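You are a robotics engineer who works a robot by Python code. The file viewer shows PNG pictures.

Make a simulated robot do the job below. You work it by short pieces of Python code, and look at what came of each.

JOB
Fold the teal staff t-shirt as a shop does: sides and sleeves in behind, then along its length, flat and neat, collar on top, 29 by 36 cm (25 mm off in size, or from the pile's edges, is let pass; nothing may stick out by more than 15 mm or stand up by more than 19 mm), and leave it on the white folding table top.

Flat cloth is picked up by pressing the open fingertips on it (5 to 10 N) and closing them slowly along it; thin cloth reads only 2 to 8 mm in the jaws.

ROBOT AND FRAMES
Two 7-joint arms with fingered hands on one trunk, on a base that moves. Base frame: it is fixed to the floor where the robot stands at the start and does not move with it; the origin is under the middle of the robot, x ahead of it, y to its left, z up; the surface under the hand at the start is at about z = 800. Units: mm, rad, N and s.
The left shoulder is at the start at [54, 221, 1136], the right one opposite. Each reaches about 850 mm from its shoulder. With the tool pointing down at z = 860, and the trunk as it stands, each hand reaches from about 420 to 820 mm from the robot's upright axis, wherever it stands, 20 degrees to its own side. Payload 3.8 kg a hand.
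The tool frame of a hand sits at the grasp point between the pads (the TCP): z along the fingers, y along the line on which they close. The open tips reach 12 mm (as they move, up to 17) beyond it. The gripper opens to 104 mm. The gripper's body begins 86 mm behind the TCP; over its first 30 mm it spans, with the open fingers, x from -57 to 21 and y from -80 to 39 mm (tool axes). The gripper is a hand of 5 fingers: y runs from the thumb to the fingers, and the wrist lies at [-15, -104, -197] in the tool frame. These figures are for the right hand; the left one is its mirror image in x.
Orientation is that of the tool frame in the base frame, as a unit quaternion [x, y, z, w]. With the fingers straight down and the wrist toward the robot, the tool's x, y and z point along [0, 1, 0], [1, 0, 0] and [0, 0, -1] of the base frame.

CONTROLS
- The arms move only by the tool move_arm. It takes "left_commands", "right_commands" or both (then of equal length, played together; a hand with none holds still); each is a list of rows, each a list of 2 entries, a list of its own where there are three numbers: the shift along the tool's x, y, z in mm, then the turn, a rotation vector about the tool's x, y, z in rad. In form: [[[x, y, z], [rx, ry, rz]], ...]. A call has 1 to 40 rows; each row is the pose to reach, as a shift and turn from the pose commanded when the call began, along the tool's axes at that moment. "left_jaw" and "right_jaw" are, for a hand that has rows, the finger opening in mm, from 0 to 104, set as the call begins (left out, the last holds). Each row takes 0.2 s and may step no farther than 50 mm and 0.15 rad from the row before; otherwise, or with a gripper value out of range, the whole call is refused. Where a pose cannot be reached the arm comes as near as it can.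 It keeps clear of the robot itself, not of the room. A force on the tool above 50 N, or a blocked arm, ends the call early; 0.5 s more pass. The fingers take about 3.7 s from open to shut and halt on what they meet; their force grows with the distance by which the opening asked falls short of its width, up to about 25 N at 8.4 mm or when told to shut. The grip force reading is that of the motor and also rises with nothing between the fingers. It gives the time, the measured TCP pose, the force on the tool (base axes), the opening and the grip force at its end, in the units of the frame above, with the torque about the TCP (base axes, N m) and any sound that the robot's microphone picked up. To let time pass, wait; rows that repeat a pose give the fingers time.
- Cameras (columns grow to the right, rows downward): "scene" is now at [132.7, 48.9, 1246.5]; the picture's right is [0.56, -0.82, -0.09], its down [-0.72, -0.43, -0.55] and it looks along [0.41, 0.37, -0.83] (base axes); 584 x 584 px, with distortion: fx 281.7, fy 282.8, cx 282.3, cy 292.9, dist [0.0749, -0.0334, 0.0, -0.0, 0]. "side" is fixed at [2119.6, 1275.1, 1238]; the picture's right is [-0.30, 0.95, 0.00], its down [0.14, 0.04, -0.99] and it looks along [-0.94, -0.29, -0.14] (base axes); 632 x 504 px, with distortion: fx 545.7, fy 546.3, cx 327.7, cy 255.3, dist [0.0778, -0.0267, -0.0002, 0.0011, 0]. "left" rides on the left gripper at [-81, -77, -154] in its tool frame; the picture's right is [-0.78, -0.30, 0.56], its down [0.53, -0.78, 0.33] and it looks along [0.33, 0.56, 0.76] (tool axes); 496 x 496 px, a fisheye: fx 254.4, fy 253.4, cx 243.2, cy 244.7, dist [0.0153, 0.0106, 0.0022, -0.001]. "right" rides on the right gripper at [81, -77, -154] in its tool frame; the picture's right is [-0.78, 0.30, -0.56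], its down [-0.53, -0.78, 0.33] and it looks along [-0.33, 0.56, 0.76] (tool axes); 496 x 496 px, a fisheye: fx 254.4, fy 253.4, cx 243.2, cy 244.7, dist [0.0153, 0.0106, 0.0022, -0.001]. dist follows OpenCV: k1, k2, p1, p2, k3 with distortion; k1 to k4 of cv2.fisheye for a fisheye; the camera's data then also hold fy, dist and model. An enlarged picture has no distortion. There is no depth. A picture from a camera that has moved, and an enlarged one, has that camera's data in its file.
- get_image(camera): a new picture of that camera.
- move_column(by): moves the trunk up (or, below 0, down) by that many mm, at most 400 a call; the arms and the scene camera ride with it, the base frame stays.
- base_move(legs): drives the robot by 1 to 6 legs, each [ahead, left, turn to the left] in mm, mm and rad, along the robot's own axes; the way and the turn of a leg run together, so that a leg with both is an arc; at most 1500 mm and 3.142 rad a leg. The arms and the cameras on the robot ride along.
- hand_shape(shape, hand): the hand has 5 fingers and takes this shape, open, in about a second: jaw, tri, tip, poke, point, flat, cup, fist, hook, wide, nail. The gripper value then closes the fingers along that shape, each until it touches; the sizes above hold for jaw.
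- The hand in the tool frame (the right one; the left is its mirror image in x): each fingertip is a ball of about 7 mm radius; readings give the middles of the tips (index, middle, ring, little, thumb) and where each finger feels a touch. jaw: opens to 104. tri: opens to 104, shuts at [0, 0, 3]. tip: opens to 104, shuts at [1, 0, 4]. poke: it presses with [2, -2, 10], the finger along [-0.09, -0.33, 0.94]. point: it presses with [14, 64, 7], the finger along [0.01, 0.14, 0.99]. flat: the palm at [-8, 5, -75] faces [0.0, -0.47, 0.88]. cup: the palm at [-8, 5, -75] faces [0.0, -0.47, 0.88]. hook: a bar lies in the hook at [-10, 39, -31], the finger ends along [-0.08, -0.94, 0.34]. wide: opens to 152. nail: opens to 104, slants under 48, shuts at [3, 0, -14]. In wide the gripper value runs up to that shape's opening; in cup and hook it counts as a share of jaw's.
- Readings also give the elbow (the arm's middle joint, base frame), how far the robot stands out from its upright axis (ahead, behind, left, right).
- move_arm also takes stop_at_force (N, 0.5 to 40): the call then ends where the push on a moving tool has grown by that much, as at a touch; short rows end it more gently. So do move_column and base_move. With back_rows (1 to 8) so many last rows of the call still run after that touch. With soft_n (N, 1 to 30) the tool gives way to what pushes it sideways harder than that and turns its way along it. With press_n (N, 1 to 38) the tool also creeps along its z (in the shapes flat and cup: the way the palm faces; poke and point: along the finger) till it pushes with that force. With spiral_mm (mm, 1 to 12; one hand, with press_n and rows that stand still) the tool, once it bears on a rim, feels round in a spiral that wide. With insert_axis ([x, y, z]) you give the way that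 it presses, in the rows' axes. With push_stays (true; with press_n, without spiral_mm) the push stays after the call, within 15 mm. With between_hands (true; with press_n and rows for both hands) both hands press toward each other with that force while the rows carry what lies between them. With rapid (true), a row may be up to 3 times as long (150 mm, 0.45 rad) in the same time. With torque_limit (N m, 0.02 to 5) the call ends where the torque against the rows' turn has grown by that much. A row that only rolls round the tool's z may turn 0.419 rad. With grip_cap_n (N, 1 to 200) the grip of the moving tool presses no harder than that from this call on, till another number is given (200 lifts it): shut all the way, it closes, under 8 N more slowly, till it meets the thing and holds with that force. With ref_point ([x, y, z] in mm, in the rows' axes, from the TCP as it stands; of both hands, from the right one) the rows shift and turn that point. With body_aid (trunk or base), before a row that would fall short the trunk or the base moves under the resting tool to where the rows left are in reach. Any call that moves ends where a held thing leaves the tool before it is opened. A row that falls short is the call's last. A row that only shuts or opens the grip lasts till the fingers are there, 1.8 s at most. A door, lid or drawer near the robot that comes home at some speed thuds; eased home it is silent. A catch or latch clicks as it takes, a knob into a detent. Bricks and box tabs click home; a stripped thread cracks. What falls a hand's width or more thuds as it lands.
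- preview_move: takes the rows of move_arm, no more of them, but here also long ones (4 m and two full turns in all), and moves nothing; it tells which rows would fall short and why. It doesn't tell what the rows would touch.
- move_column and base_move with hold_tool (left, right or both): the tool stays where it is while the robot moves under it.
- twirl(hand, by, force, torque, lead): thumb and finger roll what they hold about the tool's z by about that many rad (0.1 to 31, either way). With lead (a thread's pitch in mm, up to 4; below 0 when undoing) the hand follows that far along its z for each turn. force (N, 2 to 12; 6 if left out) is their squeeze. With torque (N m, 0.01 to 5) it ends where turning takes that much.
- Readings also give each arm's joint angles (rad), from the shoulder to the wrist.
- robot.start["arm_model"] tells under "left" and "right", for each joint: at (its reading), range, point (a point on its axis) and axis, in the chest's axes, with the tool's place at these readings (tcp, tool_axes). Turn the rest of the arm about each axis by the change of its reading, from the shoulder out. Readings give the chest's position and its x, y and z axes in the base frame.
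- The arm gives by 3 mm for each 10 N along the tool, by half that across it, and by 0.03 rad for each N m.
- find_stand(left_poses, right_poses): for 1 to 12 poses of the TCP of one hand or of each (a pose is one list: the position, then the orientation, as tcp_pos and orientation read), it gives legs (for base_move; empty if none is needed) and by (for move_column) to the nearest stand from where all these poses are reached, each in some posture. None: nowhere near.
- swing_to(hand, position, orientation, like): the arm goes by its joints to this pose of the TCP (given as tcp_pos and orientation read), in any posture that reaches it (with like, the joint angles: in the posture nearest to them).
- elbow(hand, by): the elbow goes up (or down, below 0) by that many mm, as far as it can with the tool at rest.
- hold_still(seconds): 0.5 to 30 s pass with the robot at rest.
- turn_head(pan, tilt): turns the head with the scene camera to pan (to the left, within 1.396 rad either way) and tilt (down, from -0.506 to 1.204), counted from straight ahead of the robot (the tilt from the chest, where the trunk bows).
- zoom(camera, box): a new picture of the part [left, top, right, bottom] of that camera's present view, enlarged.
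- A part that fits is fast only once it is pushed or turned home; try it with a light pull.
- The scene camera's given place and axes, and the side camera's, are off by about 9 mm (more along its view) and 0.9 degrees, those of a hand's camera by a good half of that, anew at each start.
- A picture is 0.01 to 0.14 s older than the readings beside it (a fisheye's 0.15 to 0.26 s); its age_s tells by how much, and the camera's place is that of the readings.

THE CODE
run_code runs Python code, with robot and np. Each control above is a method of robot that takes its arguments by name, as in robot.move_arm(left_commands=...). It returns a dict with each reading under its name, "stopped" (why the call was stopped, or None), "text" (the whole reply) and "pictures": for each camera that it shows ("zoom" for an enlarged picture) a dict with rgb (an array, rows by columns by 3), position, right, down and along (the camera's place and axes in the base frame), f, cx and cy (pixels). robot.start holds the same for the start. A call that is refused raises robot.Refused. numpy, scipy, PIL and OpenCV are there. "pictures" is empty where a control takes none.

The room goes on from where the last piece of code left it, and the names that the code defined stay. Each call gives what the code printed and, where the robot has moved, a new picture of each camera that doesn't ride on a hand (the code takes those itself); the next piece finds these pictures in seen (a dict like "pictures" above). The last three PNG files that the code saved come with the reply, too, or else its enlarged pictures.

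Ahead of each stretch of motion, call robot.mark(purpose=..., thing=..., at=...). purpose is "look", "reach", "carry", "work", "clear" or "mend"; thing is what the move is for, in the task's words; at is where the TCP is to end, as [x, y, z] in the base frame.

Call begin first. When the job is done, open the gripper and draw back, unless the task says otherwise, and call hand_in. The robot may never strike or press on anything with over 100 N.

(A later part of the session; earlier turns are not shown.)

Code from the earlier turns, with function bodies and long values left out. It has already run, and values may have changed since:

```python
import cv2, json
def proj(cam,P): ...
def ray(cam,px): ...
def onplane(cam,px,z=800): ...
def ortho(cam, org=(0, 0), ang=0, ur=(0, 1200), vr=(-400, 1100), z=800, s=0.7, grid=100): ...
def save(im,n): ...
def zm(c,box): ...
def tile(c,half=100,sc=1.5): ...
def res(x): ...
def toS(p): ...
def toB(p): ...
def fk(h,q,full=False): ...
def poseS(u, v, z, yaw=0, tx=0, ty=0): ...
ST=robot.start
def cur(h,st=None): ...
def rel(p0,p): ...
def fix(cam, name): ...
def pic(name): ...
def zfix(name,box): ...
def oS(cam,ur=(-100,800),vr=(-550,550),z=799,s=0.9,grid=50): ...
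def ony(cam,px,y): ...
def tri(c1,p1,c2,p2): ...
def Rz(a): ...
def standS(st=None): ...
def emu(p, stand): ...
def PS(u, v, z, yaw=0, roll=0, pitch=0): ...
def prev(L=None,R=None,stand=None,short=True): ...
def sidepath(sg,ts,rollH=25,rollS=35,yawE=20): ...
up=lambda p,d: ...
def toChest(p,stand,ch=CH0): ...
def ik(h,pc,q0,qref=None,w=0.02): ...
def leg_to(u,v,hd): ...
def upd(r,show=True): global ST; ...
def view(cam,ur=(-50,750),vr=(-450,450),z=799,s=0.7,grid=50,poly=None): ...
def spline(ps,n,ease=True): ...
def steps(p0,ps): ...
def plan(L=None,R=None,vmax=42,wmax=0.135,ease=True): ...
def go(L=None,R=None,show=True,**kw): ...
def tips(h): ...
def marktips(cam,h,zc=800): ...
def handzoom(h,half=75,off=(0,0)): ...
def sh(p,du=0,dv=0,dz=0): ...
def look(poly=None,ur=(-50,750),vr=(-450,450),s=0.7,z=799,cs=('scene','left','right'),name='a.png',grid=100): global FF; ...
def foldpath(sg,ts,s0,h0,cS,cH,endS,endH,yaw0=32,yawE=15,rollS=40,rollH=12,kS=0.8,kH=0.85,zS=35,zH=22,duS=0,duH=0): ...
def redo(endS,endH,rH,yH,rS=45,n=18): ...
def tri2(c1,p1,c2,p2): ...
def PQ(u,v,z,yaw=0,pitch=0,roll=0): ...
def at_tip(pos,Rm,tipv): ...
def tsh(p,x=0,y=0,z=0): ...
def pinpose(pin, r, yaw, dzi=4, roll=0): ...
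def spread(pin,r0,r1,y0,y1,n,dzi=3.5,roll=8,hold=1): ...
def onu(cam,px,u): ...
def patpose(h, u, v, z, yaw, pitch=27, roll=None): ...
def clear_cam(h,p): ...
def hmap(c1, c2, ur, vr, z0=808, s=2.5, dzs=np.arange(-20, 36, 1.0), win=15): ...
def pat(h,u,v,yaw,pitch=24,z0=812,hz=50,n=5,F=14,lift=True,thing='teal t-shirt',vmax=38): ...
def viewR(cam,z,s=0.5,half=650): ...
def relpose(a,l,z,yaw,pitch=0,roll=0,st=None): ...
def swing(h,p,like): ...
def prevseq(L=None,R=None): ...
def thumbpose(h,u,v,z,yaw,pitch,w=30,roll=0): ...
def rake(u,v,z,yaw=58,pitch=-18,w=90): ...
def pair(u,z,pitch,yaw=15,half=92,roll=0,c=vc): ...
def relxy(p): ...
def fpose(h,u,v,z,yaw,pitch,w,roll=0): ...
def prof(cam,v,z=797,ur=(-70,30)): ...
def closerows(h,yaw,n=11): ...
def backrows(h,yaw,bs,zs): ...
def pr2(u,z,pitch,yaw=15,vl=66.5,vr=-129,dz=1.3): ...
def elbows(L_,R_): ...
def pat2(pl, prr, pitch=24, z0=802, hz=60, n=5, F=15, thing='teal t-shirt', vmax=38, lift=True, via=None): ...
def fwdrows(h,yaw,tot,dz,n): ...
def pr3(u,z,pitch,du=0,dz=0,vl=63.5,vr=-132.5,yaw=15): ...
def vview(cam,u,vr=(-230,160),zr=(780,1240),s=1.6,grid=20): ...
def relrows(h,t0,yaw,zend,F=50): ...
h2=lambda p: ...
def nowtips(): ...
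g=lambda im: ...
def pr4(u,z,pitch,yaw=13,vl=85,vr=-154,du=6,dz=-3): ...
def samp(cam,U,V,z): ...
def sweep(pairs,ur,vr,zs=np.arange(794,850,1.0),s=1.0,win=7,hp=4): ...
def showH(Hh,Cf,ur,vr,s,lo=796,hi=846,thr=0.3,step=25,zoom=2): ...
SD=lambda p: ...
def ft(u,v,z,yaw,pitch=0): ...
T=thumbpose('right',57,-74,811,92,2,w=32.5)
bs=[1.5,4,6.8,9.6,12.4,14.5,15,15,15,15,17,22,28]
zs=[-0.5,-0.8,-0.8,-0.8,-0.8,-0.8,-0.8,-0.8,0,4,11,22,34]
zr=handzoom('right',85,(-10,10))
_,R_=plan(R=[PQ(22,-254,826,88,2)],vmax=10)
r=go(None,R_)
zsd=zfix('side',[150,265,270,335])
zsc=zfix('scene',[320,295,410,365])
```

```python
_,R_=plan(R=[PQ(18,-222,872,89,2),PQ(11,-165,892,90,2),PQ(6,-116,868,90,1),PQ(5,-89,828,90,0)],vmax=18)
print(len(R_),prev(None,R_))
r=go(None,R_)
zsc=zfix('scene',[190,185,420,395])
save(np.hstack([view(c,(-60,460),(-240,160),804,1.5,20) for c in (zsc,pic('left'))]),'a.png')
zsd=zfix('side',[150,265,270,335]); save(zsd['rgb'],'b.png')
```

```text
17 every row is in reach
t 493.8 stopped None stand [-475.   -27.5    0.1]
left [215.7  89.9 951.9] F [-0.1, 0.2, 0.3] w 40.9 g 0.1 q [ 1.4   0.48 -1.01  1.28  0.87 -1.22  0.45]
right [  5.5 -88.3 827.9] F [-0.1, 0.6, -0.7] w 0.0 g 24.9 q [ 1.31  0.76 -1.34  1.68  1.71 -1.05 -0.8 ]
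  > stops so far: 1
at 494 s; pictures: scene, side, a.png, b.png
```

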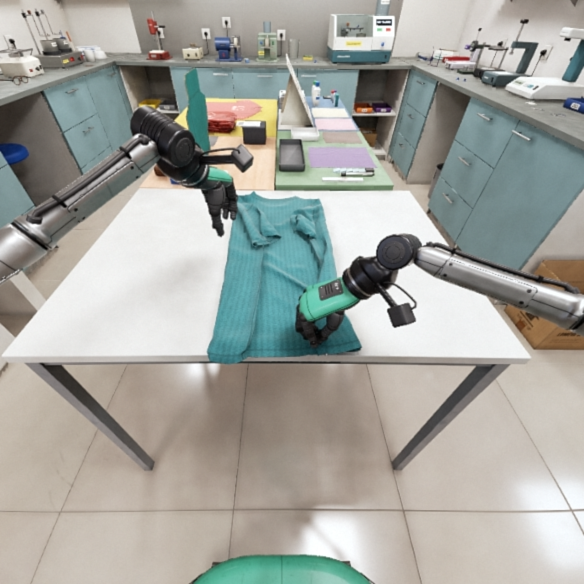

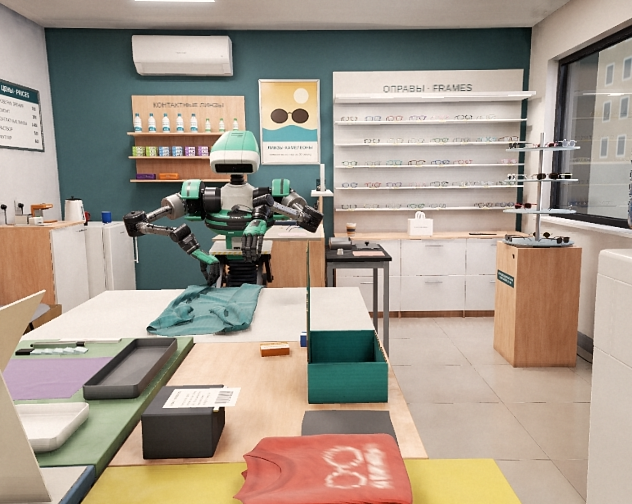

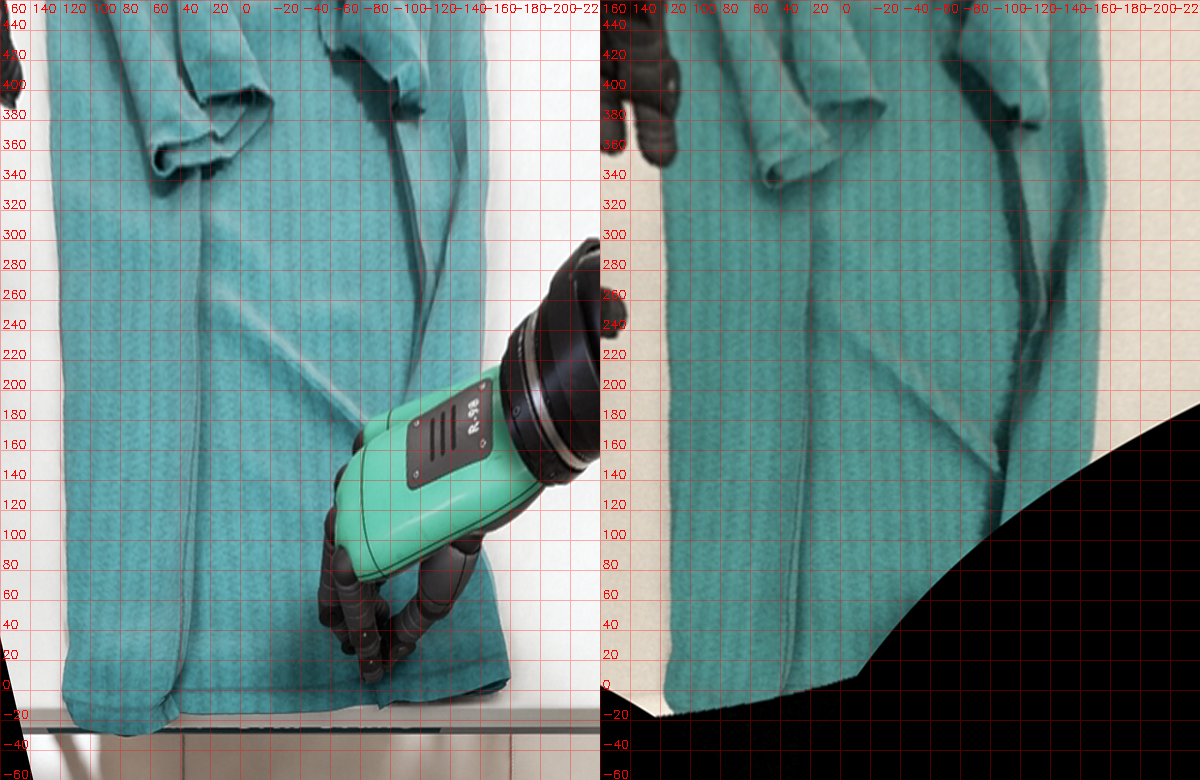

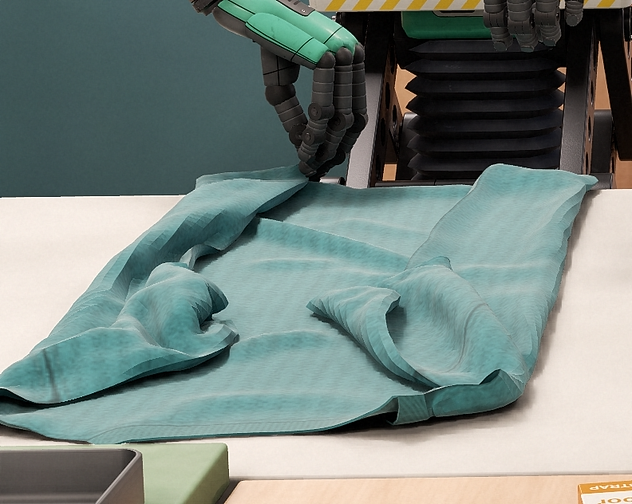

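```python
_,R_=plan(R=[PQ(0,-82,858,90,0),PQ(-3,-70,878,90,0),PQ(-4,-68,855,90,0),PQ(-1,-78,826,90,0)],vmax=14)
print(len(R_),prev(None,R_))
r=go(None,R_)
zsc=zfix('scene',[190,185,420,395])
save(np.hstack([view(c,(-60,460),(-240,160),804,1.5,20) for c in (zsc,pic('left'),pic('right'))]),'a.png')
zsd=zfix('side',[150,265,270,335]); save(zsd['rgb'],'b.png')
```

```text
13 every row is in reach
t 496.7 stopped None stand [-475.   -27.5    0.1]
left [215.7  89.8 951.9] F [0.1, 0.0, 0.3] w 40.9 g 0.3 q [ 1.4   0.48 -1.01  1.28  0.87 -1.22  0.45]
right [ -0.6 -78.4 826.6] F [-0.4, 0.6, -0.8] w 0.0 g 25.2 q [ 1.3   0.75 -1.35  1.7   1.7  -1.03 -0.78]
  > stops so far: 1
at 497 s; pictures: scene, side, a.png, b.png
```

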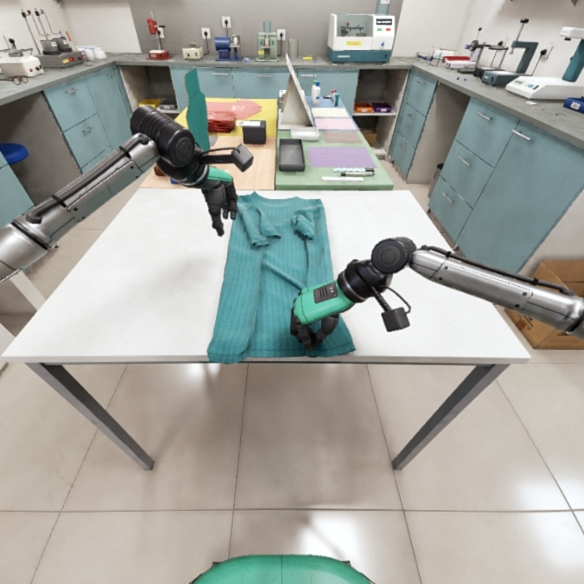

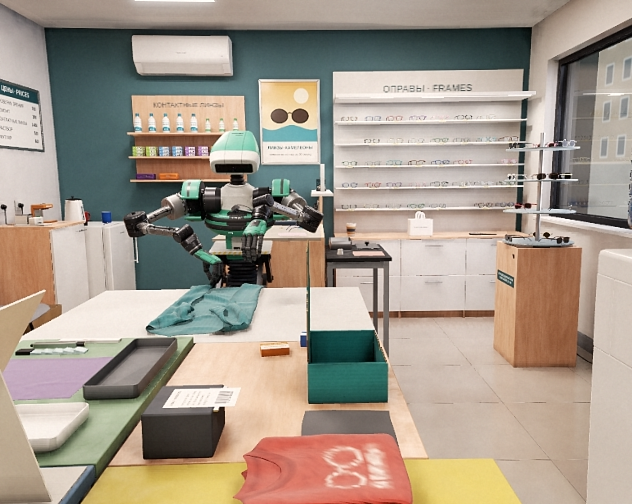

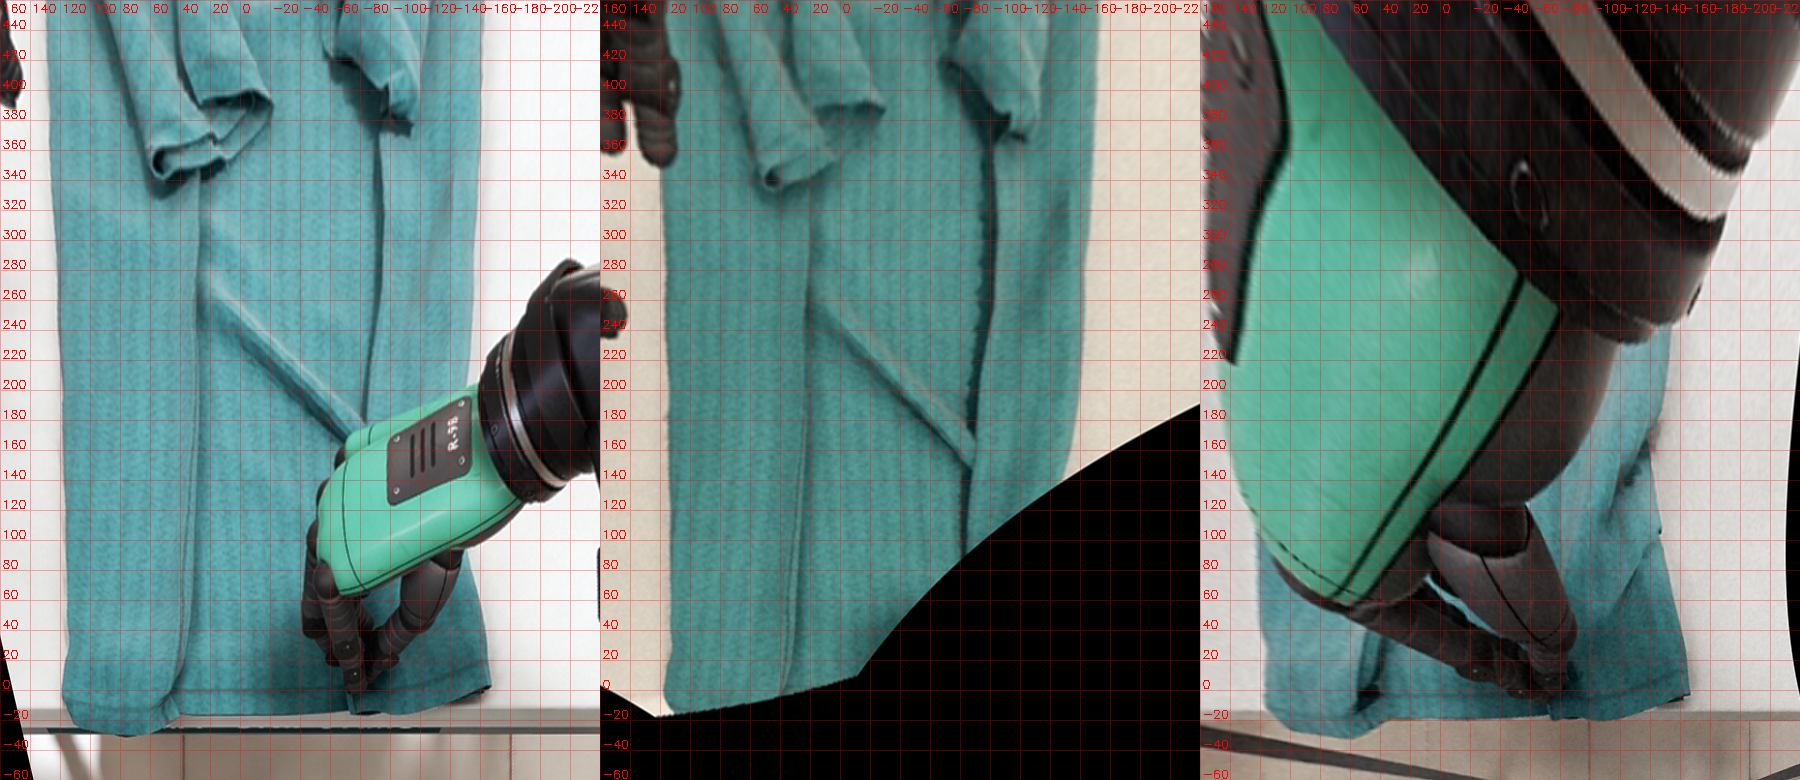

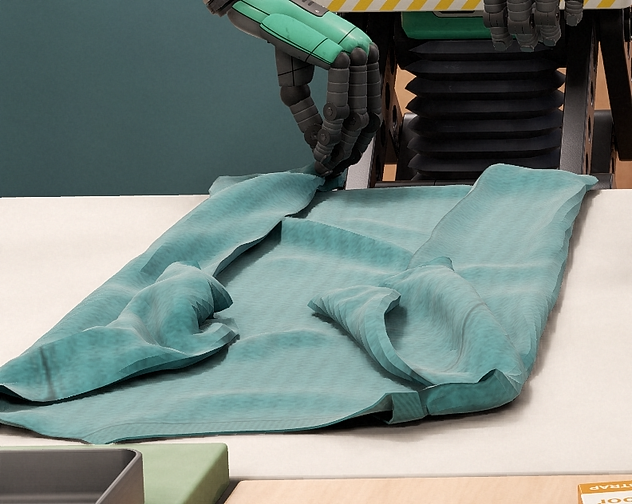

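```python
b=cur('right')
fw=[(-2,-2),(-2,-4),(0,-5),(3,-5),(6,-5),(10,-5),(13,-3),(15,6),(14,28)]
R_=[sh(b,0,f,z) for f,z in fw]
Q=PQ(40,-150,915,22,18)
R_+=spline([R_[-1],PQ(10,-85,888,68,5),Q],11)
pv=prev(None,R_); print(pv,steps(b,R_))
if 'every row' in pv:
    robot.mark(purpose='clear',thing='right flap at the hem of the teal t-shirt',at=[float(x) for x in Q[0]])
    r=go(None,R_,right_jaw=34)
    zsc=zfix('scene',[190,185,400,395])
    save(np.hstack([view(c,(-60,460),(-240,160),804,1.5,20) for c in (zsc,pic('left'),pic('right'))]),'a.png')
    zsd=zfix('side',[160,270,270,335]); save(cv2.resize(zsd['rgb'],None,fx=1.5,fy=1.5),'b.png')
    save(g(zfix('scene',[250,260,370,380])['rgb']),'c.png')
```

```text
every row is in reach (np.float64(22.022715545545243), 0.14582609806226707)
t 501.1 stopped None stand [-475.   -27.5    0.1]
left [215.7  89.9 951.9] F [0.0, 0.2, 0.3] w 40.9 g 0.0 q [ 1.4   0.48 -1.01  1.28  0.87 -1.22  0.45]
right [  40.  -149.6  915.9] F [-0.6, 0.3, -0.7] w 32.2 g 0.1 q [ 1.22  1.12 -1.23  2.24  0.6  -0.92  0.94]
  > stops so far: 1
at 501 s; pictures: scene, side, a.png, b.png, c.png
```

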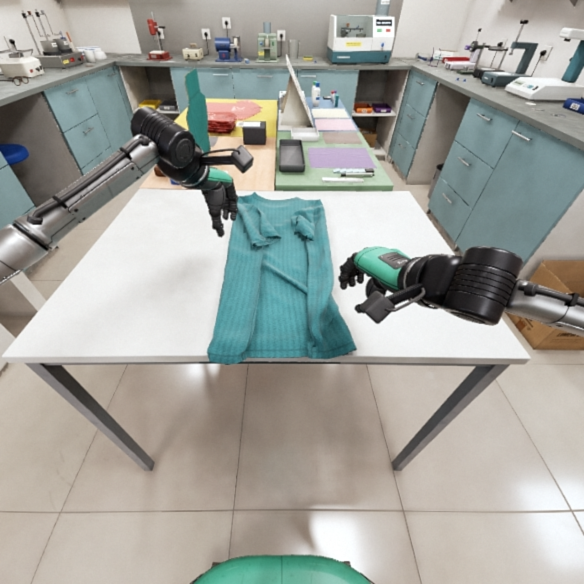

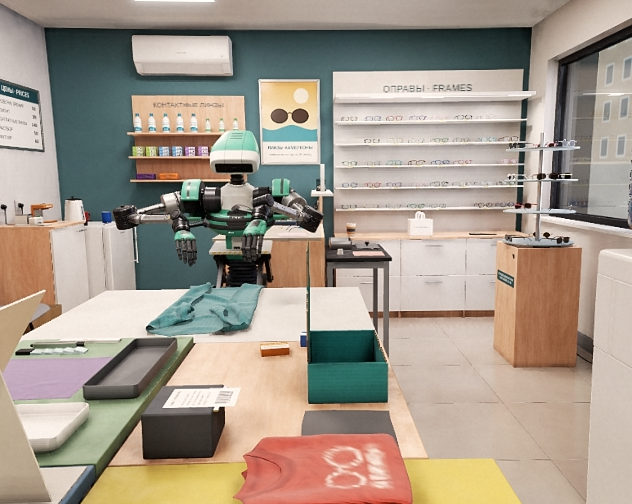

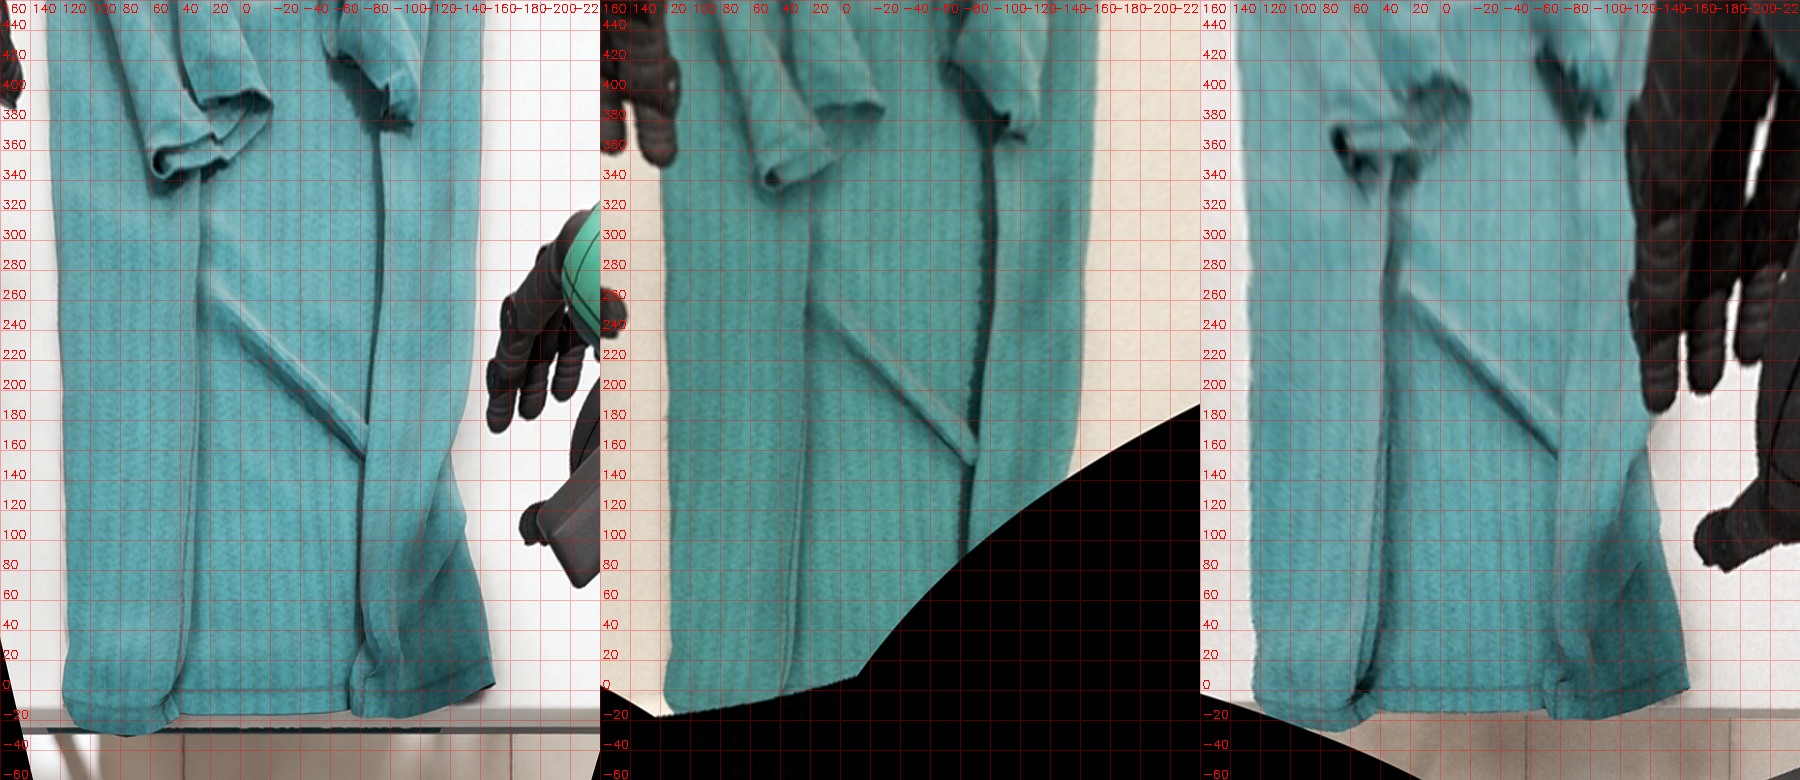

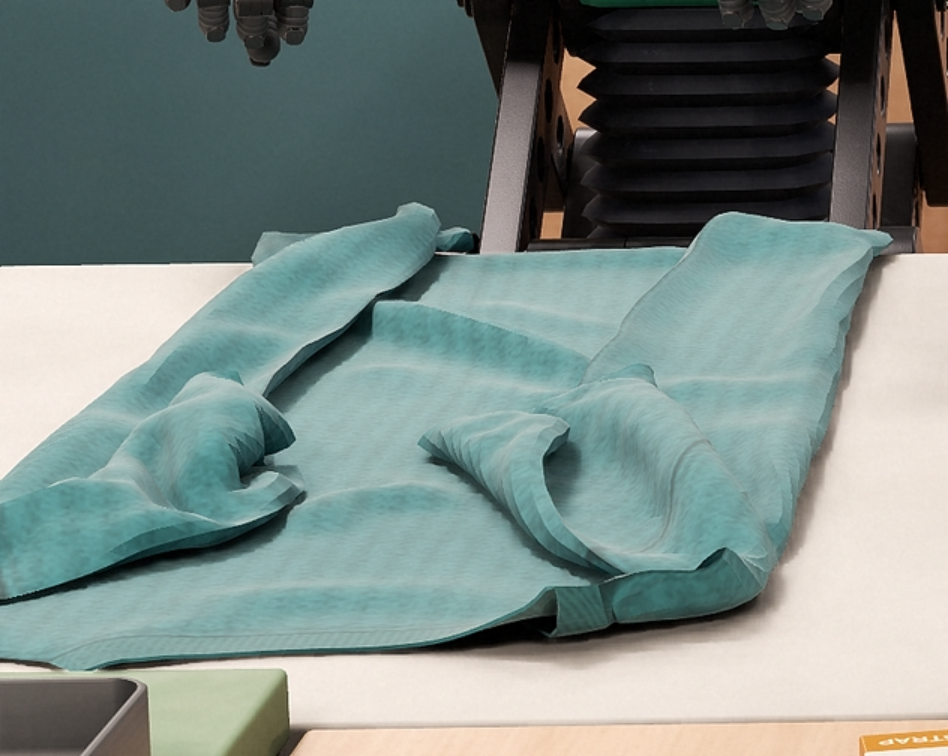

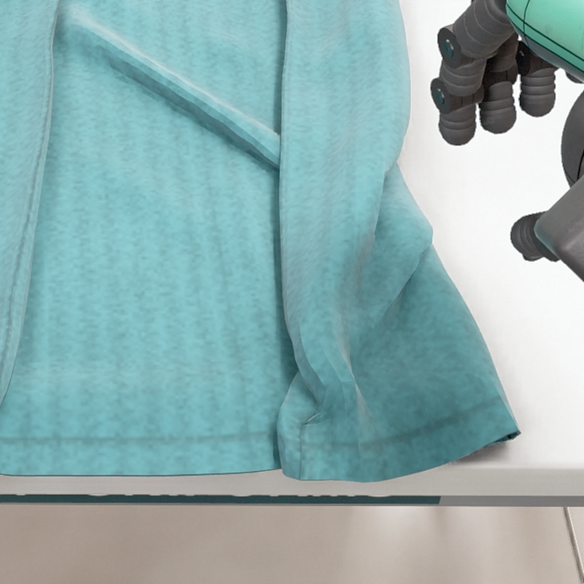

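```python
robot.mark(purpose='mend',thing='hem half of the teal t-shirt (smooth it)',at=[float(x) for x in patpose('right',222,-120,810,10,24)[0]])
try: r=upd(robot.hand_shape(shape='flat',hand='both'),False)
except Exception as e:
    print(e); r=upd(robot.hand_shape(shape='flat',hand='left'),False); r=upd(robot.hand_shape(shape='flat',hand='right'),False)
print(tips('left').round(),tips('right').round())
ok=pat2((125,80,-14),(222,-120,12),pitch=23,z0=810,hz=55,n=4,F=7,lift=False,thing='hem half of the teal t-shirt (smooth it)')
print(tips('left').round(),tips('right').round())
zsd=zfix('side',[160,270,270,335]); save(cv2.resize(zsd['rgb'],None,fx=1.5,fy=1.5),'b.png')
```

```text
no such shape or hand
[[ 303.   59.  978.]
 [ 320.   77.  977.]
 [ 317.  100.  981.]
 [ 300.  126.  992.]
 [ 259.   39. 1002.]] [[ 111. -107.  963.]
 [ 129. -125.  959.]
 [ 127. -149.  961.]
 [ 114. -178.  966.]
 [  56.  -92.  975.]]
left elbow z [1000.  958.]
right elbow z [1014.  976.]
  > stops so far: 1
  > left_mean force: [-0.26, -0.26, 2.06]
  > right_mean force: [0.0, 0.77, 1.13]
  > stops so far: 1
F [-0.3, -0.2, 3.4] [0.2, 1.1, 3.3] tipz [808. 809. 806. 813. 810.] [810. 811. 812. 815. 813.] None elb 957.0 972.9
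[[110.  61. 808.]
 [127.  80. 809.]
 [120. 103. 806.]
 [103. 130. 813.]
 [ 60.  43. 810.]] [[ 208.  -99.  810.]
 [ 223. -121.  811.]
 [ 218. -144.  812.]
 [ 198. -170.  815.]
 [ 158.  -81.  813.]]
at 508 s; pictures: scene, side, b.png
```

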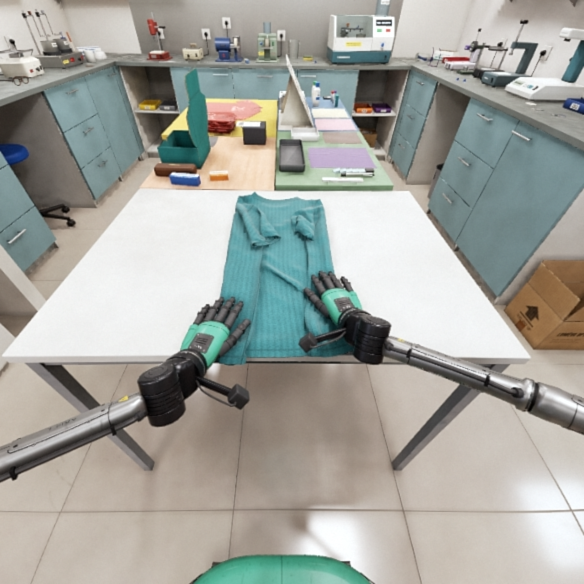

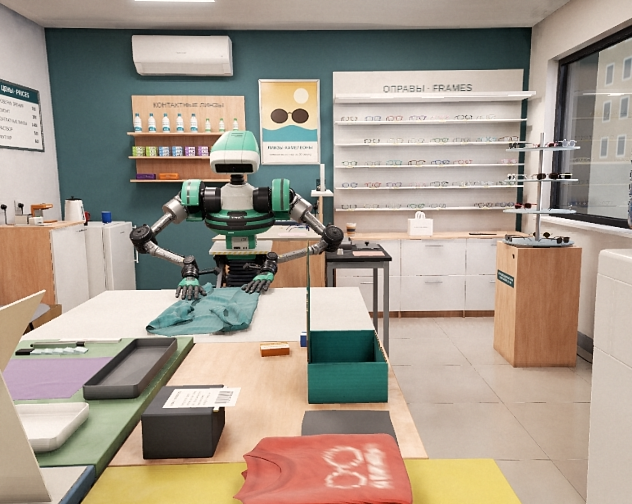

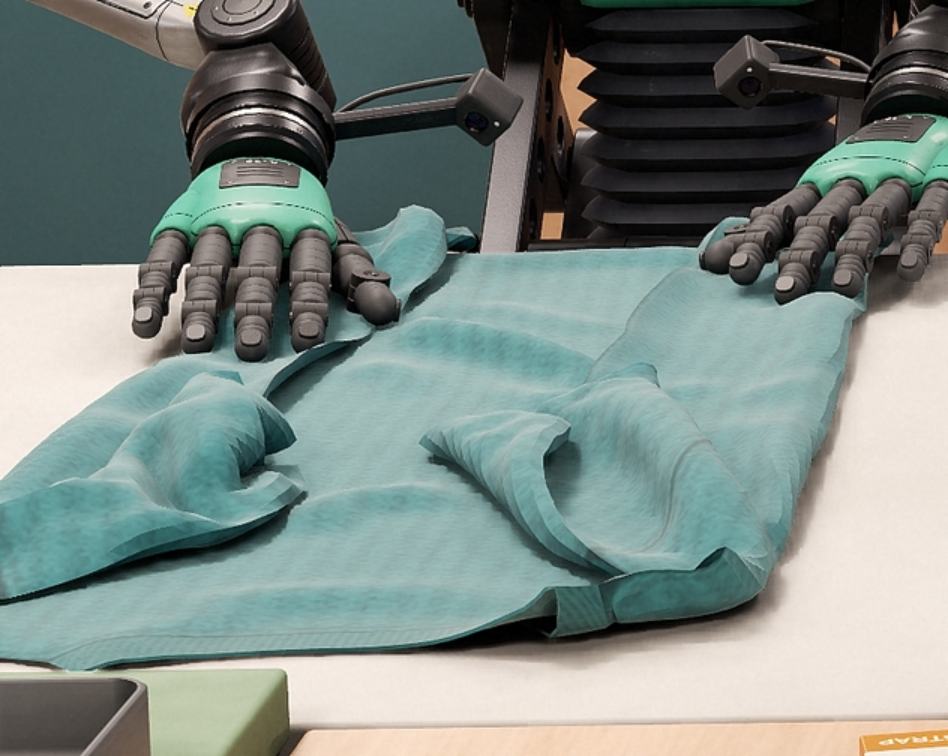

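```python
a,b=cur('left'),cur('right')
R_=[sh(b,7*t,-15*t,0) for t in (0,0.2,0.45,0.7,0.9,1,1)]
r=go([a]*7,R_,press_n=7,show=False)
a,b=cur('left'),cur('right'); go([up(a,12),up(a,36),up(a,60)],[up(b,12),up(b,36),up(b,60)],show=False)
z1=zfix('scene',[190,185,400,395])
ok=pat2((52,88,-14),(100,-118,12),pitch=23,z0=810,hz=50,n=5,F=15,lift=True,thing='hem of the teal t-shirt (pat it flat)')
z2=zfix('scene',[190,185,400,395])
save(np.hstack([view(c,(-60,460),(-240,160),804,1.5,20) for c in (z1,z2)]),'a.png')
zsd=zfix('side',[160,270,270,335]); save(cv2.resize(zsd['rgb'],None,fx=1.5,fy=1.5),'b.png')
```

```text
> stops so far: 1
  > stops so far: 1
left elbow z [991. 976.]
right elbow z [992. 977.]
  > stops so far: 1
  > left_mean force: [-0.25, -0.29, 6.39]
  > right_mean force: [0.28, 1.14, 5.93]
  > stops so far: 1
F [0.1, -0.2, 11.7] [1.0, 1.9, 10.0] tipz [806. 807. 805. 808. 807.] [815. 812. 811. 813. 812.] None elb 967.9 967.9
  > stops so far: 1
at 516 s; pictures: scene, side, a.png, b.png
```

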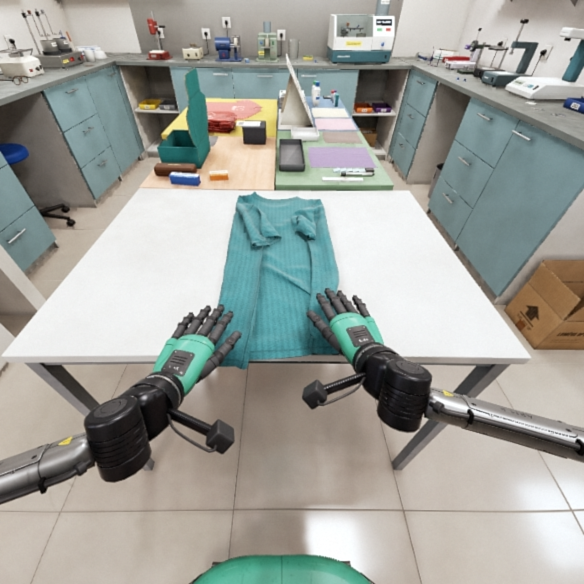

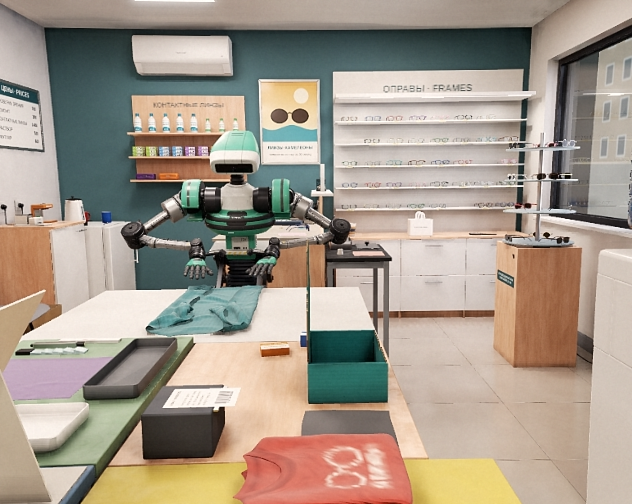

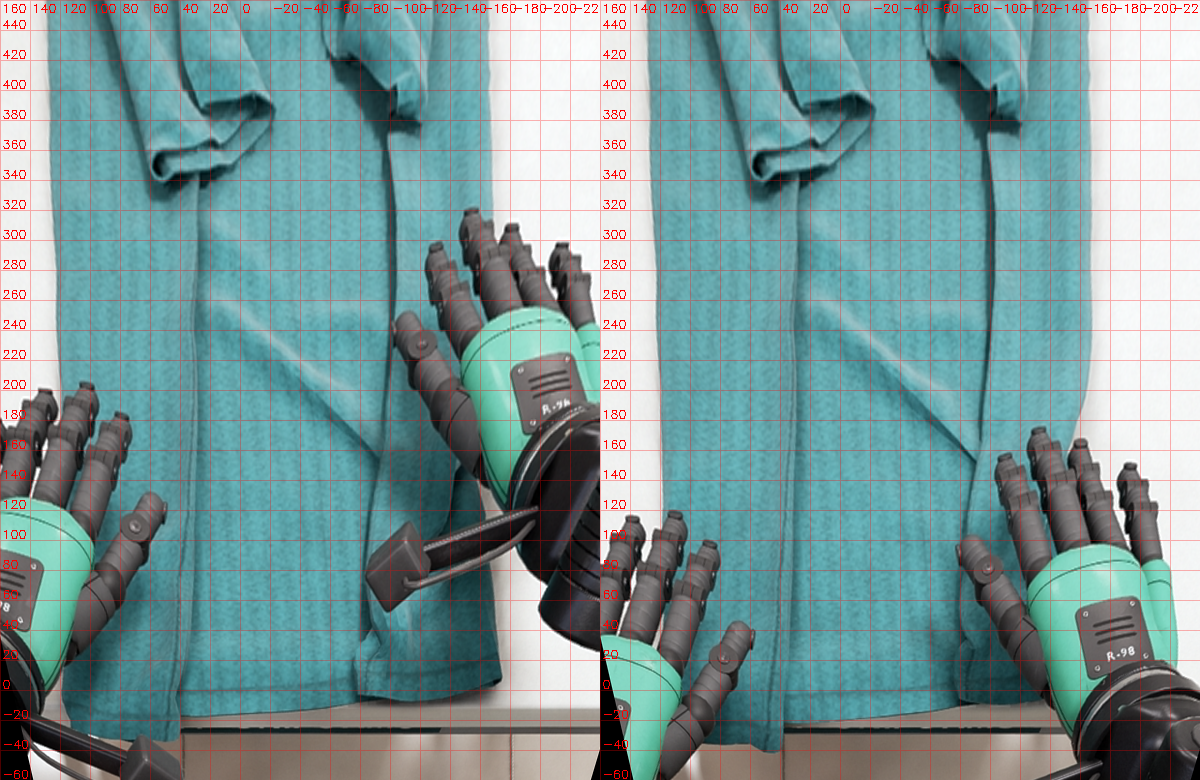

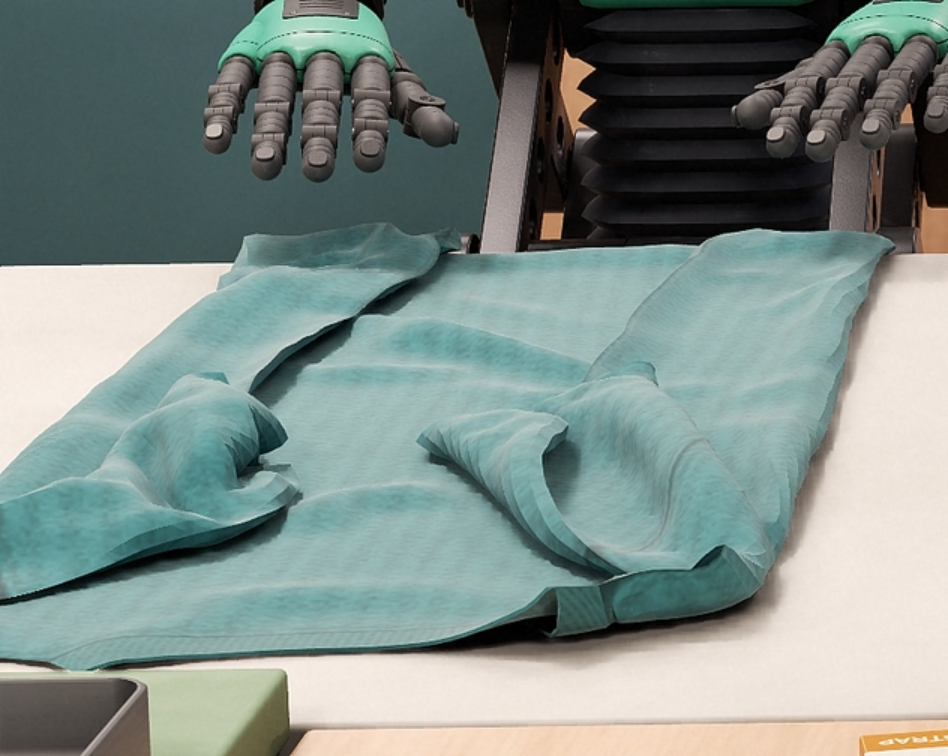

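```python
robot.mark(purpose='reach',thing='shoulders of the teal t-shirt',at=[float(x) for x in toB([600,88,812])])
r=upd(robot.base_move(legs=[leg_to(-168,-20,0)]))
print(ST['left_elbow'],ST['right_elbow'],r['text'][-300:])
if not r['stopped']:
    A=pr4(545,905,8,yaw=12,vl=92,vr=-112,du=12,dz=-5)
    L_,R_=plan(L=[A[0]],R=[A[1]],vmax=42)
    pv=prev(L_,R_); print(pv); elbows(L_[::3],R_[::3])
    if 'every row' in pv:
        r=go(L_,R_,show=False)
        r=upd(robot.hand_shape(shape='jaw',hand='left'),False); r=upd(robot.hand_shape(shape='jaw',hand='right'))
        zsc=zfix('scene',[190,215,380,385])
        save(np.hstack([view(c,(440,700),(-200,160),808,1.7,20) for c in (zsc,pic('left'),pic('right'))]),'a.png')
        zsd=zfix('side',[140,295,260,340]); save(cv2.resize(zsd['rgb'],None,fx=2,fy=2,interpolation=cv2.INTER_CUBIC)[200:800],'b.png')
```

```text
t 519.3 stopped None stand [-171.2  -22.4    0.5]
left [273.3 108.8 798.9] F [-0.1, -0.3, 0.2] w 95.9 g 0.1 q [ 0.53  1.08 -1.08  2.35 -0.21 -1.01  1.27]
right [ 320.4 -118.6  805. ] F [0.1, 0.6, -0.2] w 95.9 g 0.1 q [ 0.85  0.93 -1.3   2.2  -0.12 -1.1   1.31]
[17.0, 684.0, 988.9] [368.0, -151.8, 987.0] runk travel left (down, up): [-213.0, 244.0]
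robot x, y, heading: [45.7, 199.3, 0.337]
stands out: [590.0, 360.0, 540.0, 500.0]
chest position: [63.4, 206.7, 1139.6]
chest axes: [[0.9341, 0.321, -0.1563], [-0.325, 0.9457, -0.0001], [0.1478, 0.0509, 0.9877]]
head pan, tilt: [0.0, 0.6]
stops so far: 1
every row is in reach
left elbow z [ 989.  989. 1007. 1037.]
right elbow z [ 991. 1007. 1031. 1053.]
  > stops so far: 1
t 523.8 stopped None stand [-171.4  -22.3    0.5]
left [550.3  91.3 903.5] F [0.0, 0.0, 0.4] w 96.9 g 0.0 q [ 1.3   0.42 -0.99  1.2   0.73 -1.05  0.46]
right [ 538.5 -111.2  907.7] F [-0.5, 0.7, -0.5] w 97.6 g 0.0 q [ 1.38  0.46 -1.15  1.26  0.78 -1.03  0.59]
at 526 s; pictures: scene, side, a.png, b.png
```

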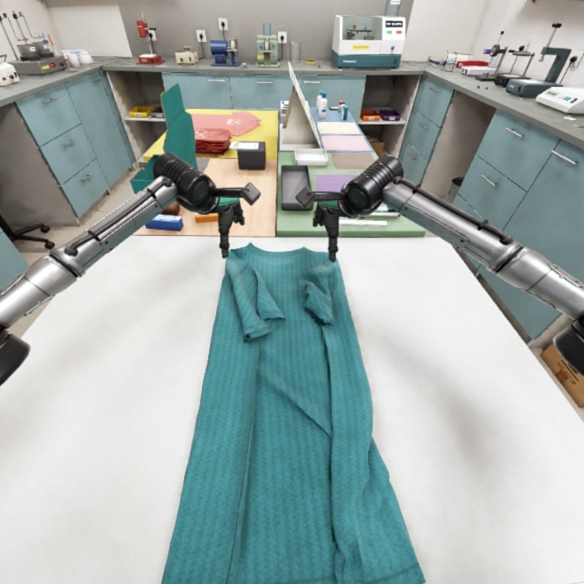

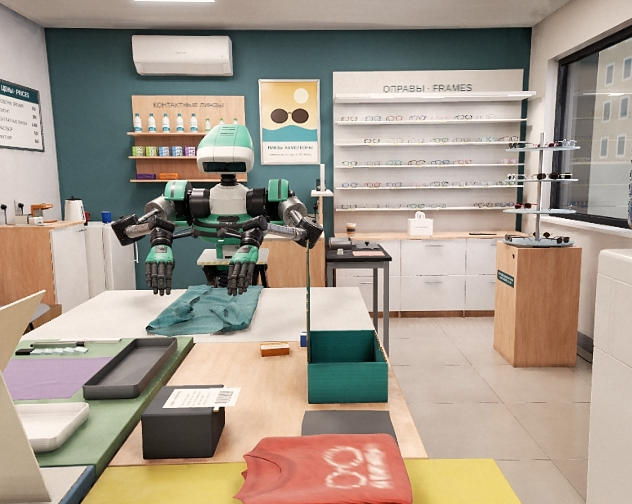

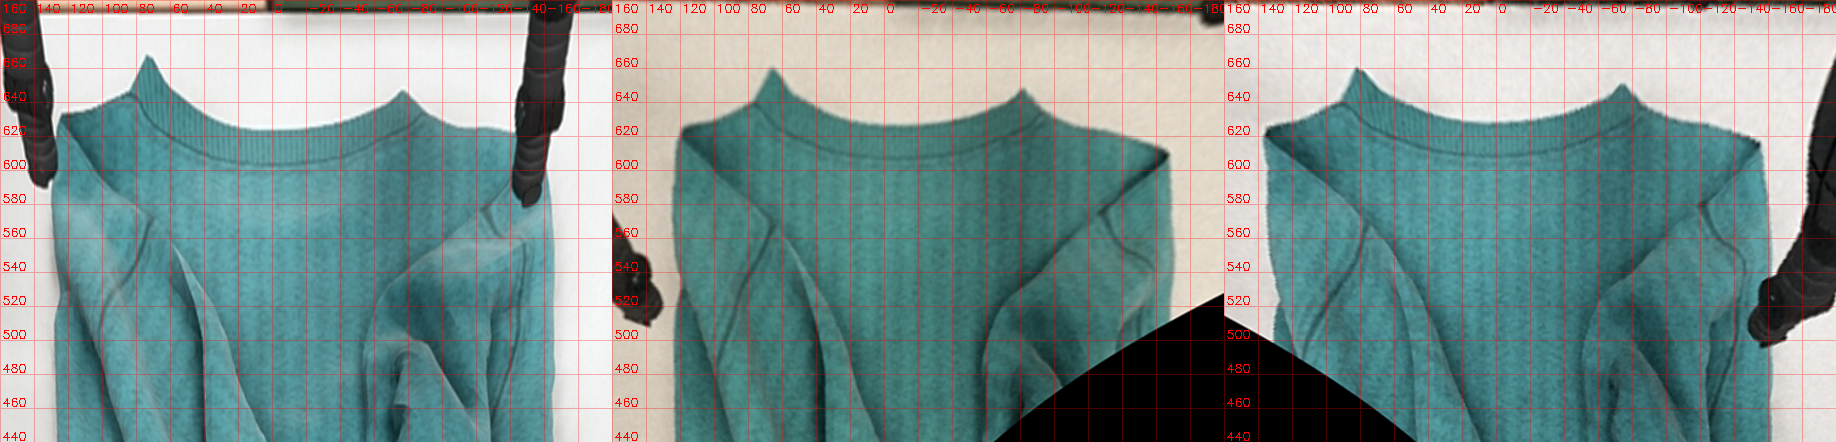

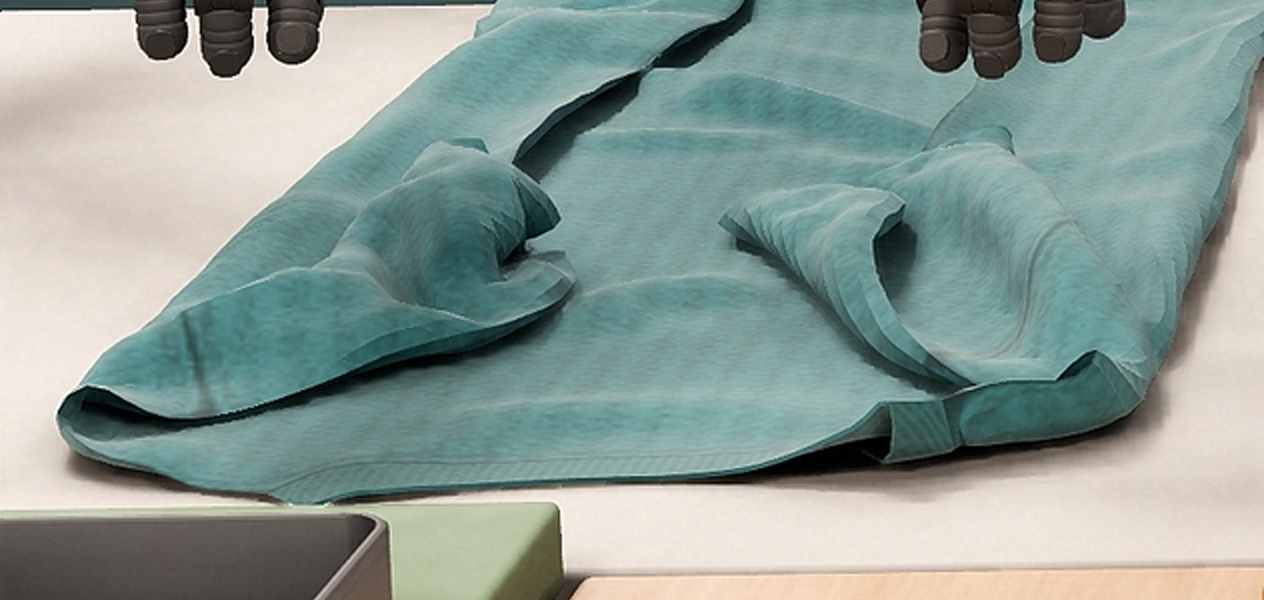

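```python
TL=lambda du,z,p:thumbpose('left',575+du,94,z,-6,p,w=56); TR=lambda du,z,p:thumbpose('right',557+du,-115,z,6,p,w=66)
for du,pl,pr_ in ((0,10,10),(0,3,-1.5),(-10,3,-1.5),(-18,3,-1.5)):
    t=robot.preview_move(left_commands=[rel(cur('left'),TL(du,808,pl))],right_commands=[rel(cur('right'),TR(du,811,pr_))])['text']
    print(du,pl,pr_,[l for l in t.split('\n') if 'fingertips' not in l])
print(clear_cam('left',TL(0,808,3)),clear_cam('right',TR(0,811,-1.5)))
```

```text
0 10 10 ['every row is in reach']
0 3 -1.5 ['left hand would fall short: row 1 (row 1: the arm is stretched; short by 9.0 mm and 0.017 rad; the last pose is in reach with the trunk moved by -100.0 mm; with body_aid the robot looks for a place from which the rows are in reach)', 'right hand would fall short: row 1 (row 1: the arm is stretched; short by 12.0 mm and 0.017 rad; the last pose is in reach with the trunk moved by -150.0 mm; with body_aid the robot looks for a place from which the rows are in reach)']
-10 3 -1.5 ['every row is in reach']
-18 3 -1.5 ['every row is in reach']
(array([517.,  19., 962.]), array([ 498.,  117., 1004.])) (array([517., -38., 969.]), array([ 501., -136., 1012.]))
at 529 s; pictures: scene, side
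```

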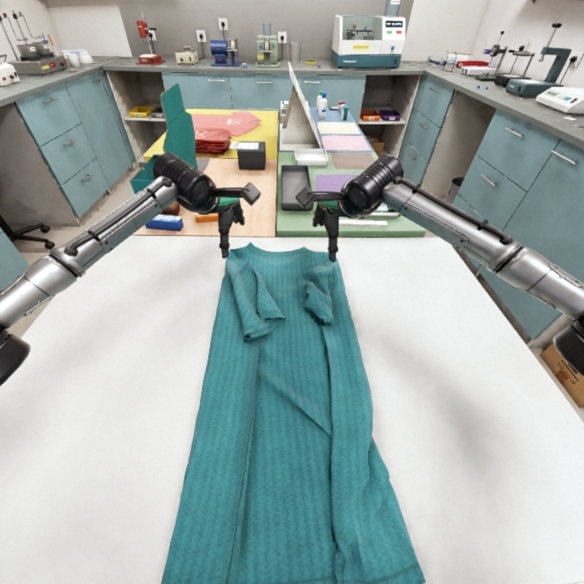

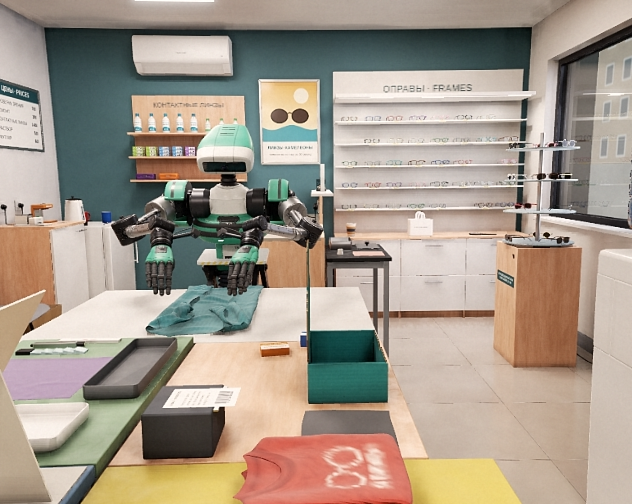

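```python
TL=lambda du,z,p:thumbpose('left',575+du,94,z,-6,p,w=58,roll=4); TR=lambda du,z,p:thumbpose('right',557+du,-115,z,6,p,w=66,roll=-4)
print(clear_cam('left',TL(-14,808,3)),clear_cam('right',TR(-14,811,-1.5)))
L_,R_=plan(L=[TL(-6,852,10),TL(0,824,10),TL(0,810,10)],R=[TR(-2,856,10),TR(0,828,10),TR(0,814,10)],vmax=20)
pv=prev(L_,R_); print(len(L_),pv)
if 'every row' in pv:
    robot.mark(purpose='reach',thing='shoulders of the teal t-shirt',at=[float(x) for x in TL(-14,808,3)[0]])
    r=go(L_,R_,left_jaw=58,right_jaw=66)
    print(tips('left').round(1)[[0,1,2,4]]); print(tips('right').round(1)[[0,1,2,4]])
    zl=handzoom('left',110); zr=handzoom('right',110)
    save(np.hstack([g(marktips(zl,'left',805)),g(marktips(zr,'right',805))]),'a.png')
    zsd=zfix('side',[135,290,265,345]); save(cv2.resize(zsd['rgb'],None,fx=2,fy=2,interpolation=cv2.INTER_CUBIC)[200:800],'b.png')
```

```text
(array([505.,  30., 968.]), array([ 487.,  131., 1002.])) (array([504., -49., 974.]), array([ 488., -150., 1011.]))
8 every row is in reach
t 533.3 stopped None stand [-171.4  -22.3    0.5]
left [610.3  90.8 820. ] F [0.1, 0.1, 1.7] w 57.0 g 0.1 q [ 1.32  0.15 -0.96  0.59  0.74 -0.69  0.33]
right [ 596.4 -111.9  823.9] F [-0.1, 0.9, -0.5] w 67.2 g 0.0 q [ 1.34  0.22 -1.17  0.75  0.77 -0.73  0.55]
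  > stops so far: 1
[[645.3  80.7 822.7]
 [647.9  98.2 821.4]
 [650.1 113.7 824.8]
 [574.6  94.2 810.5]]
[[ 635.4 -101.3  826.7]
 [ 638.1 -118.8  826.5]
 [ 640.1 -136.   828.3]
 [ 557.3 -114.8  813.9]]
at 533 s; pictures: scene, side, a.png, b.png
```

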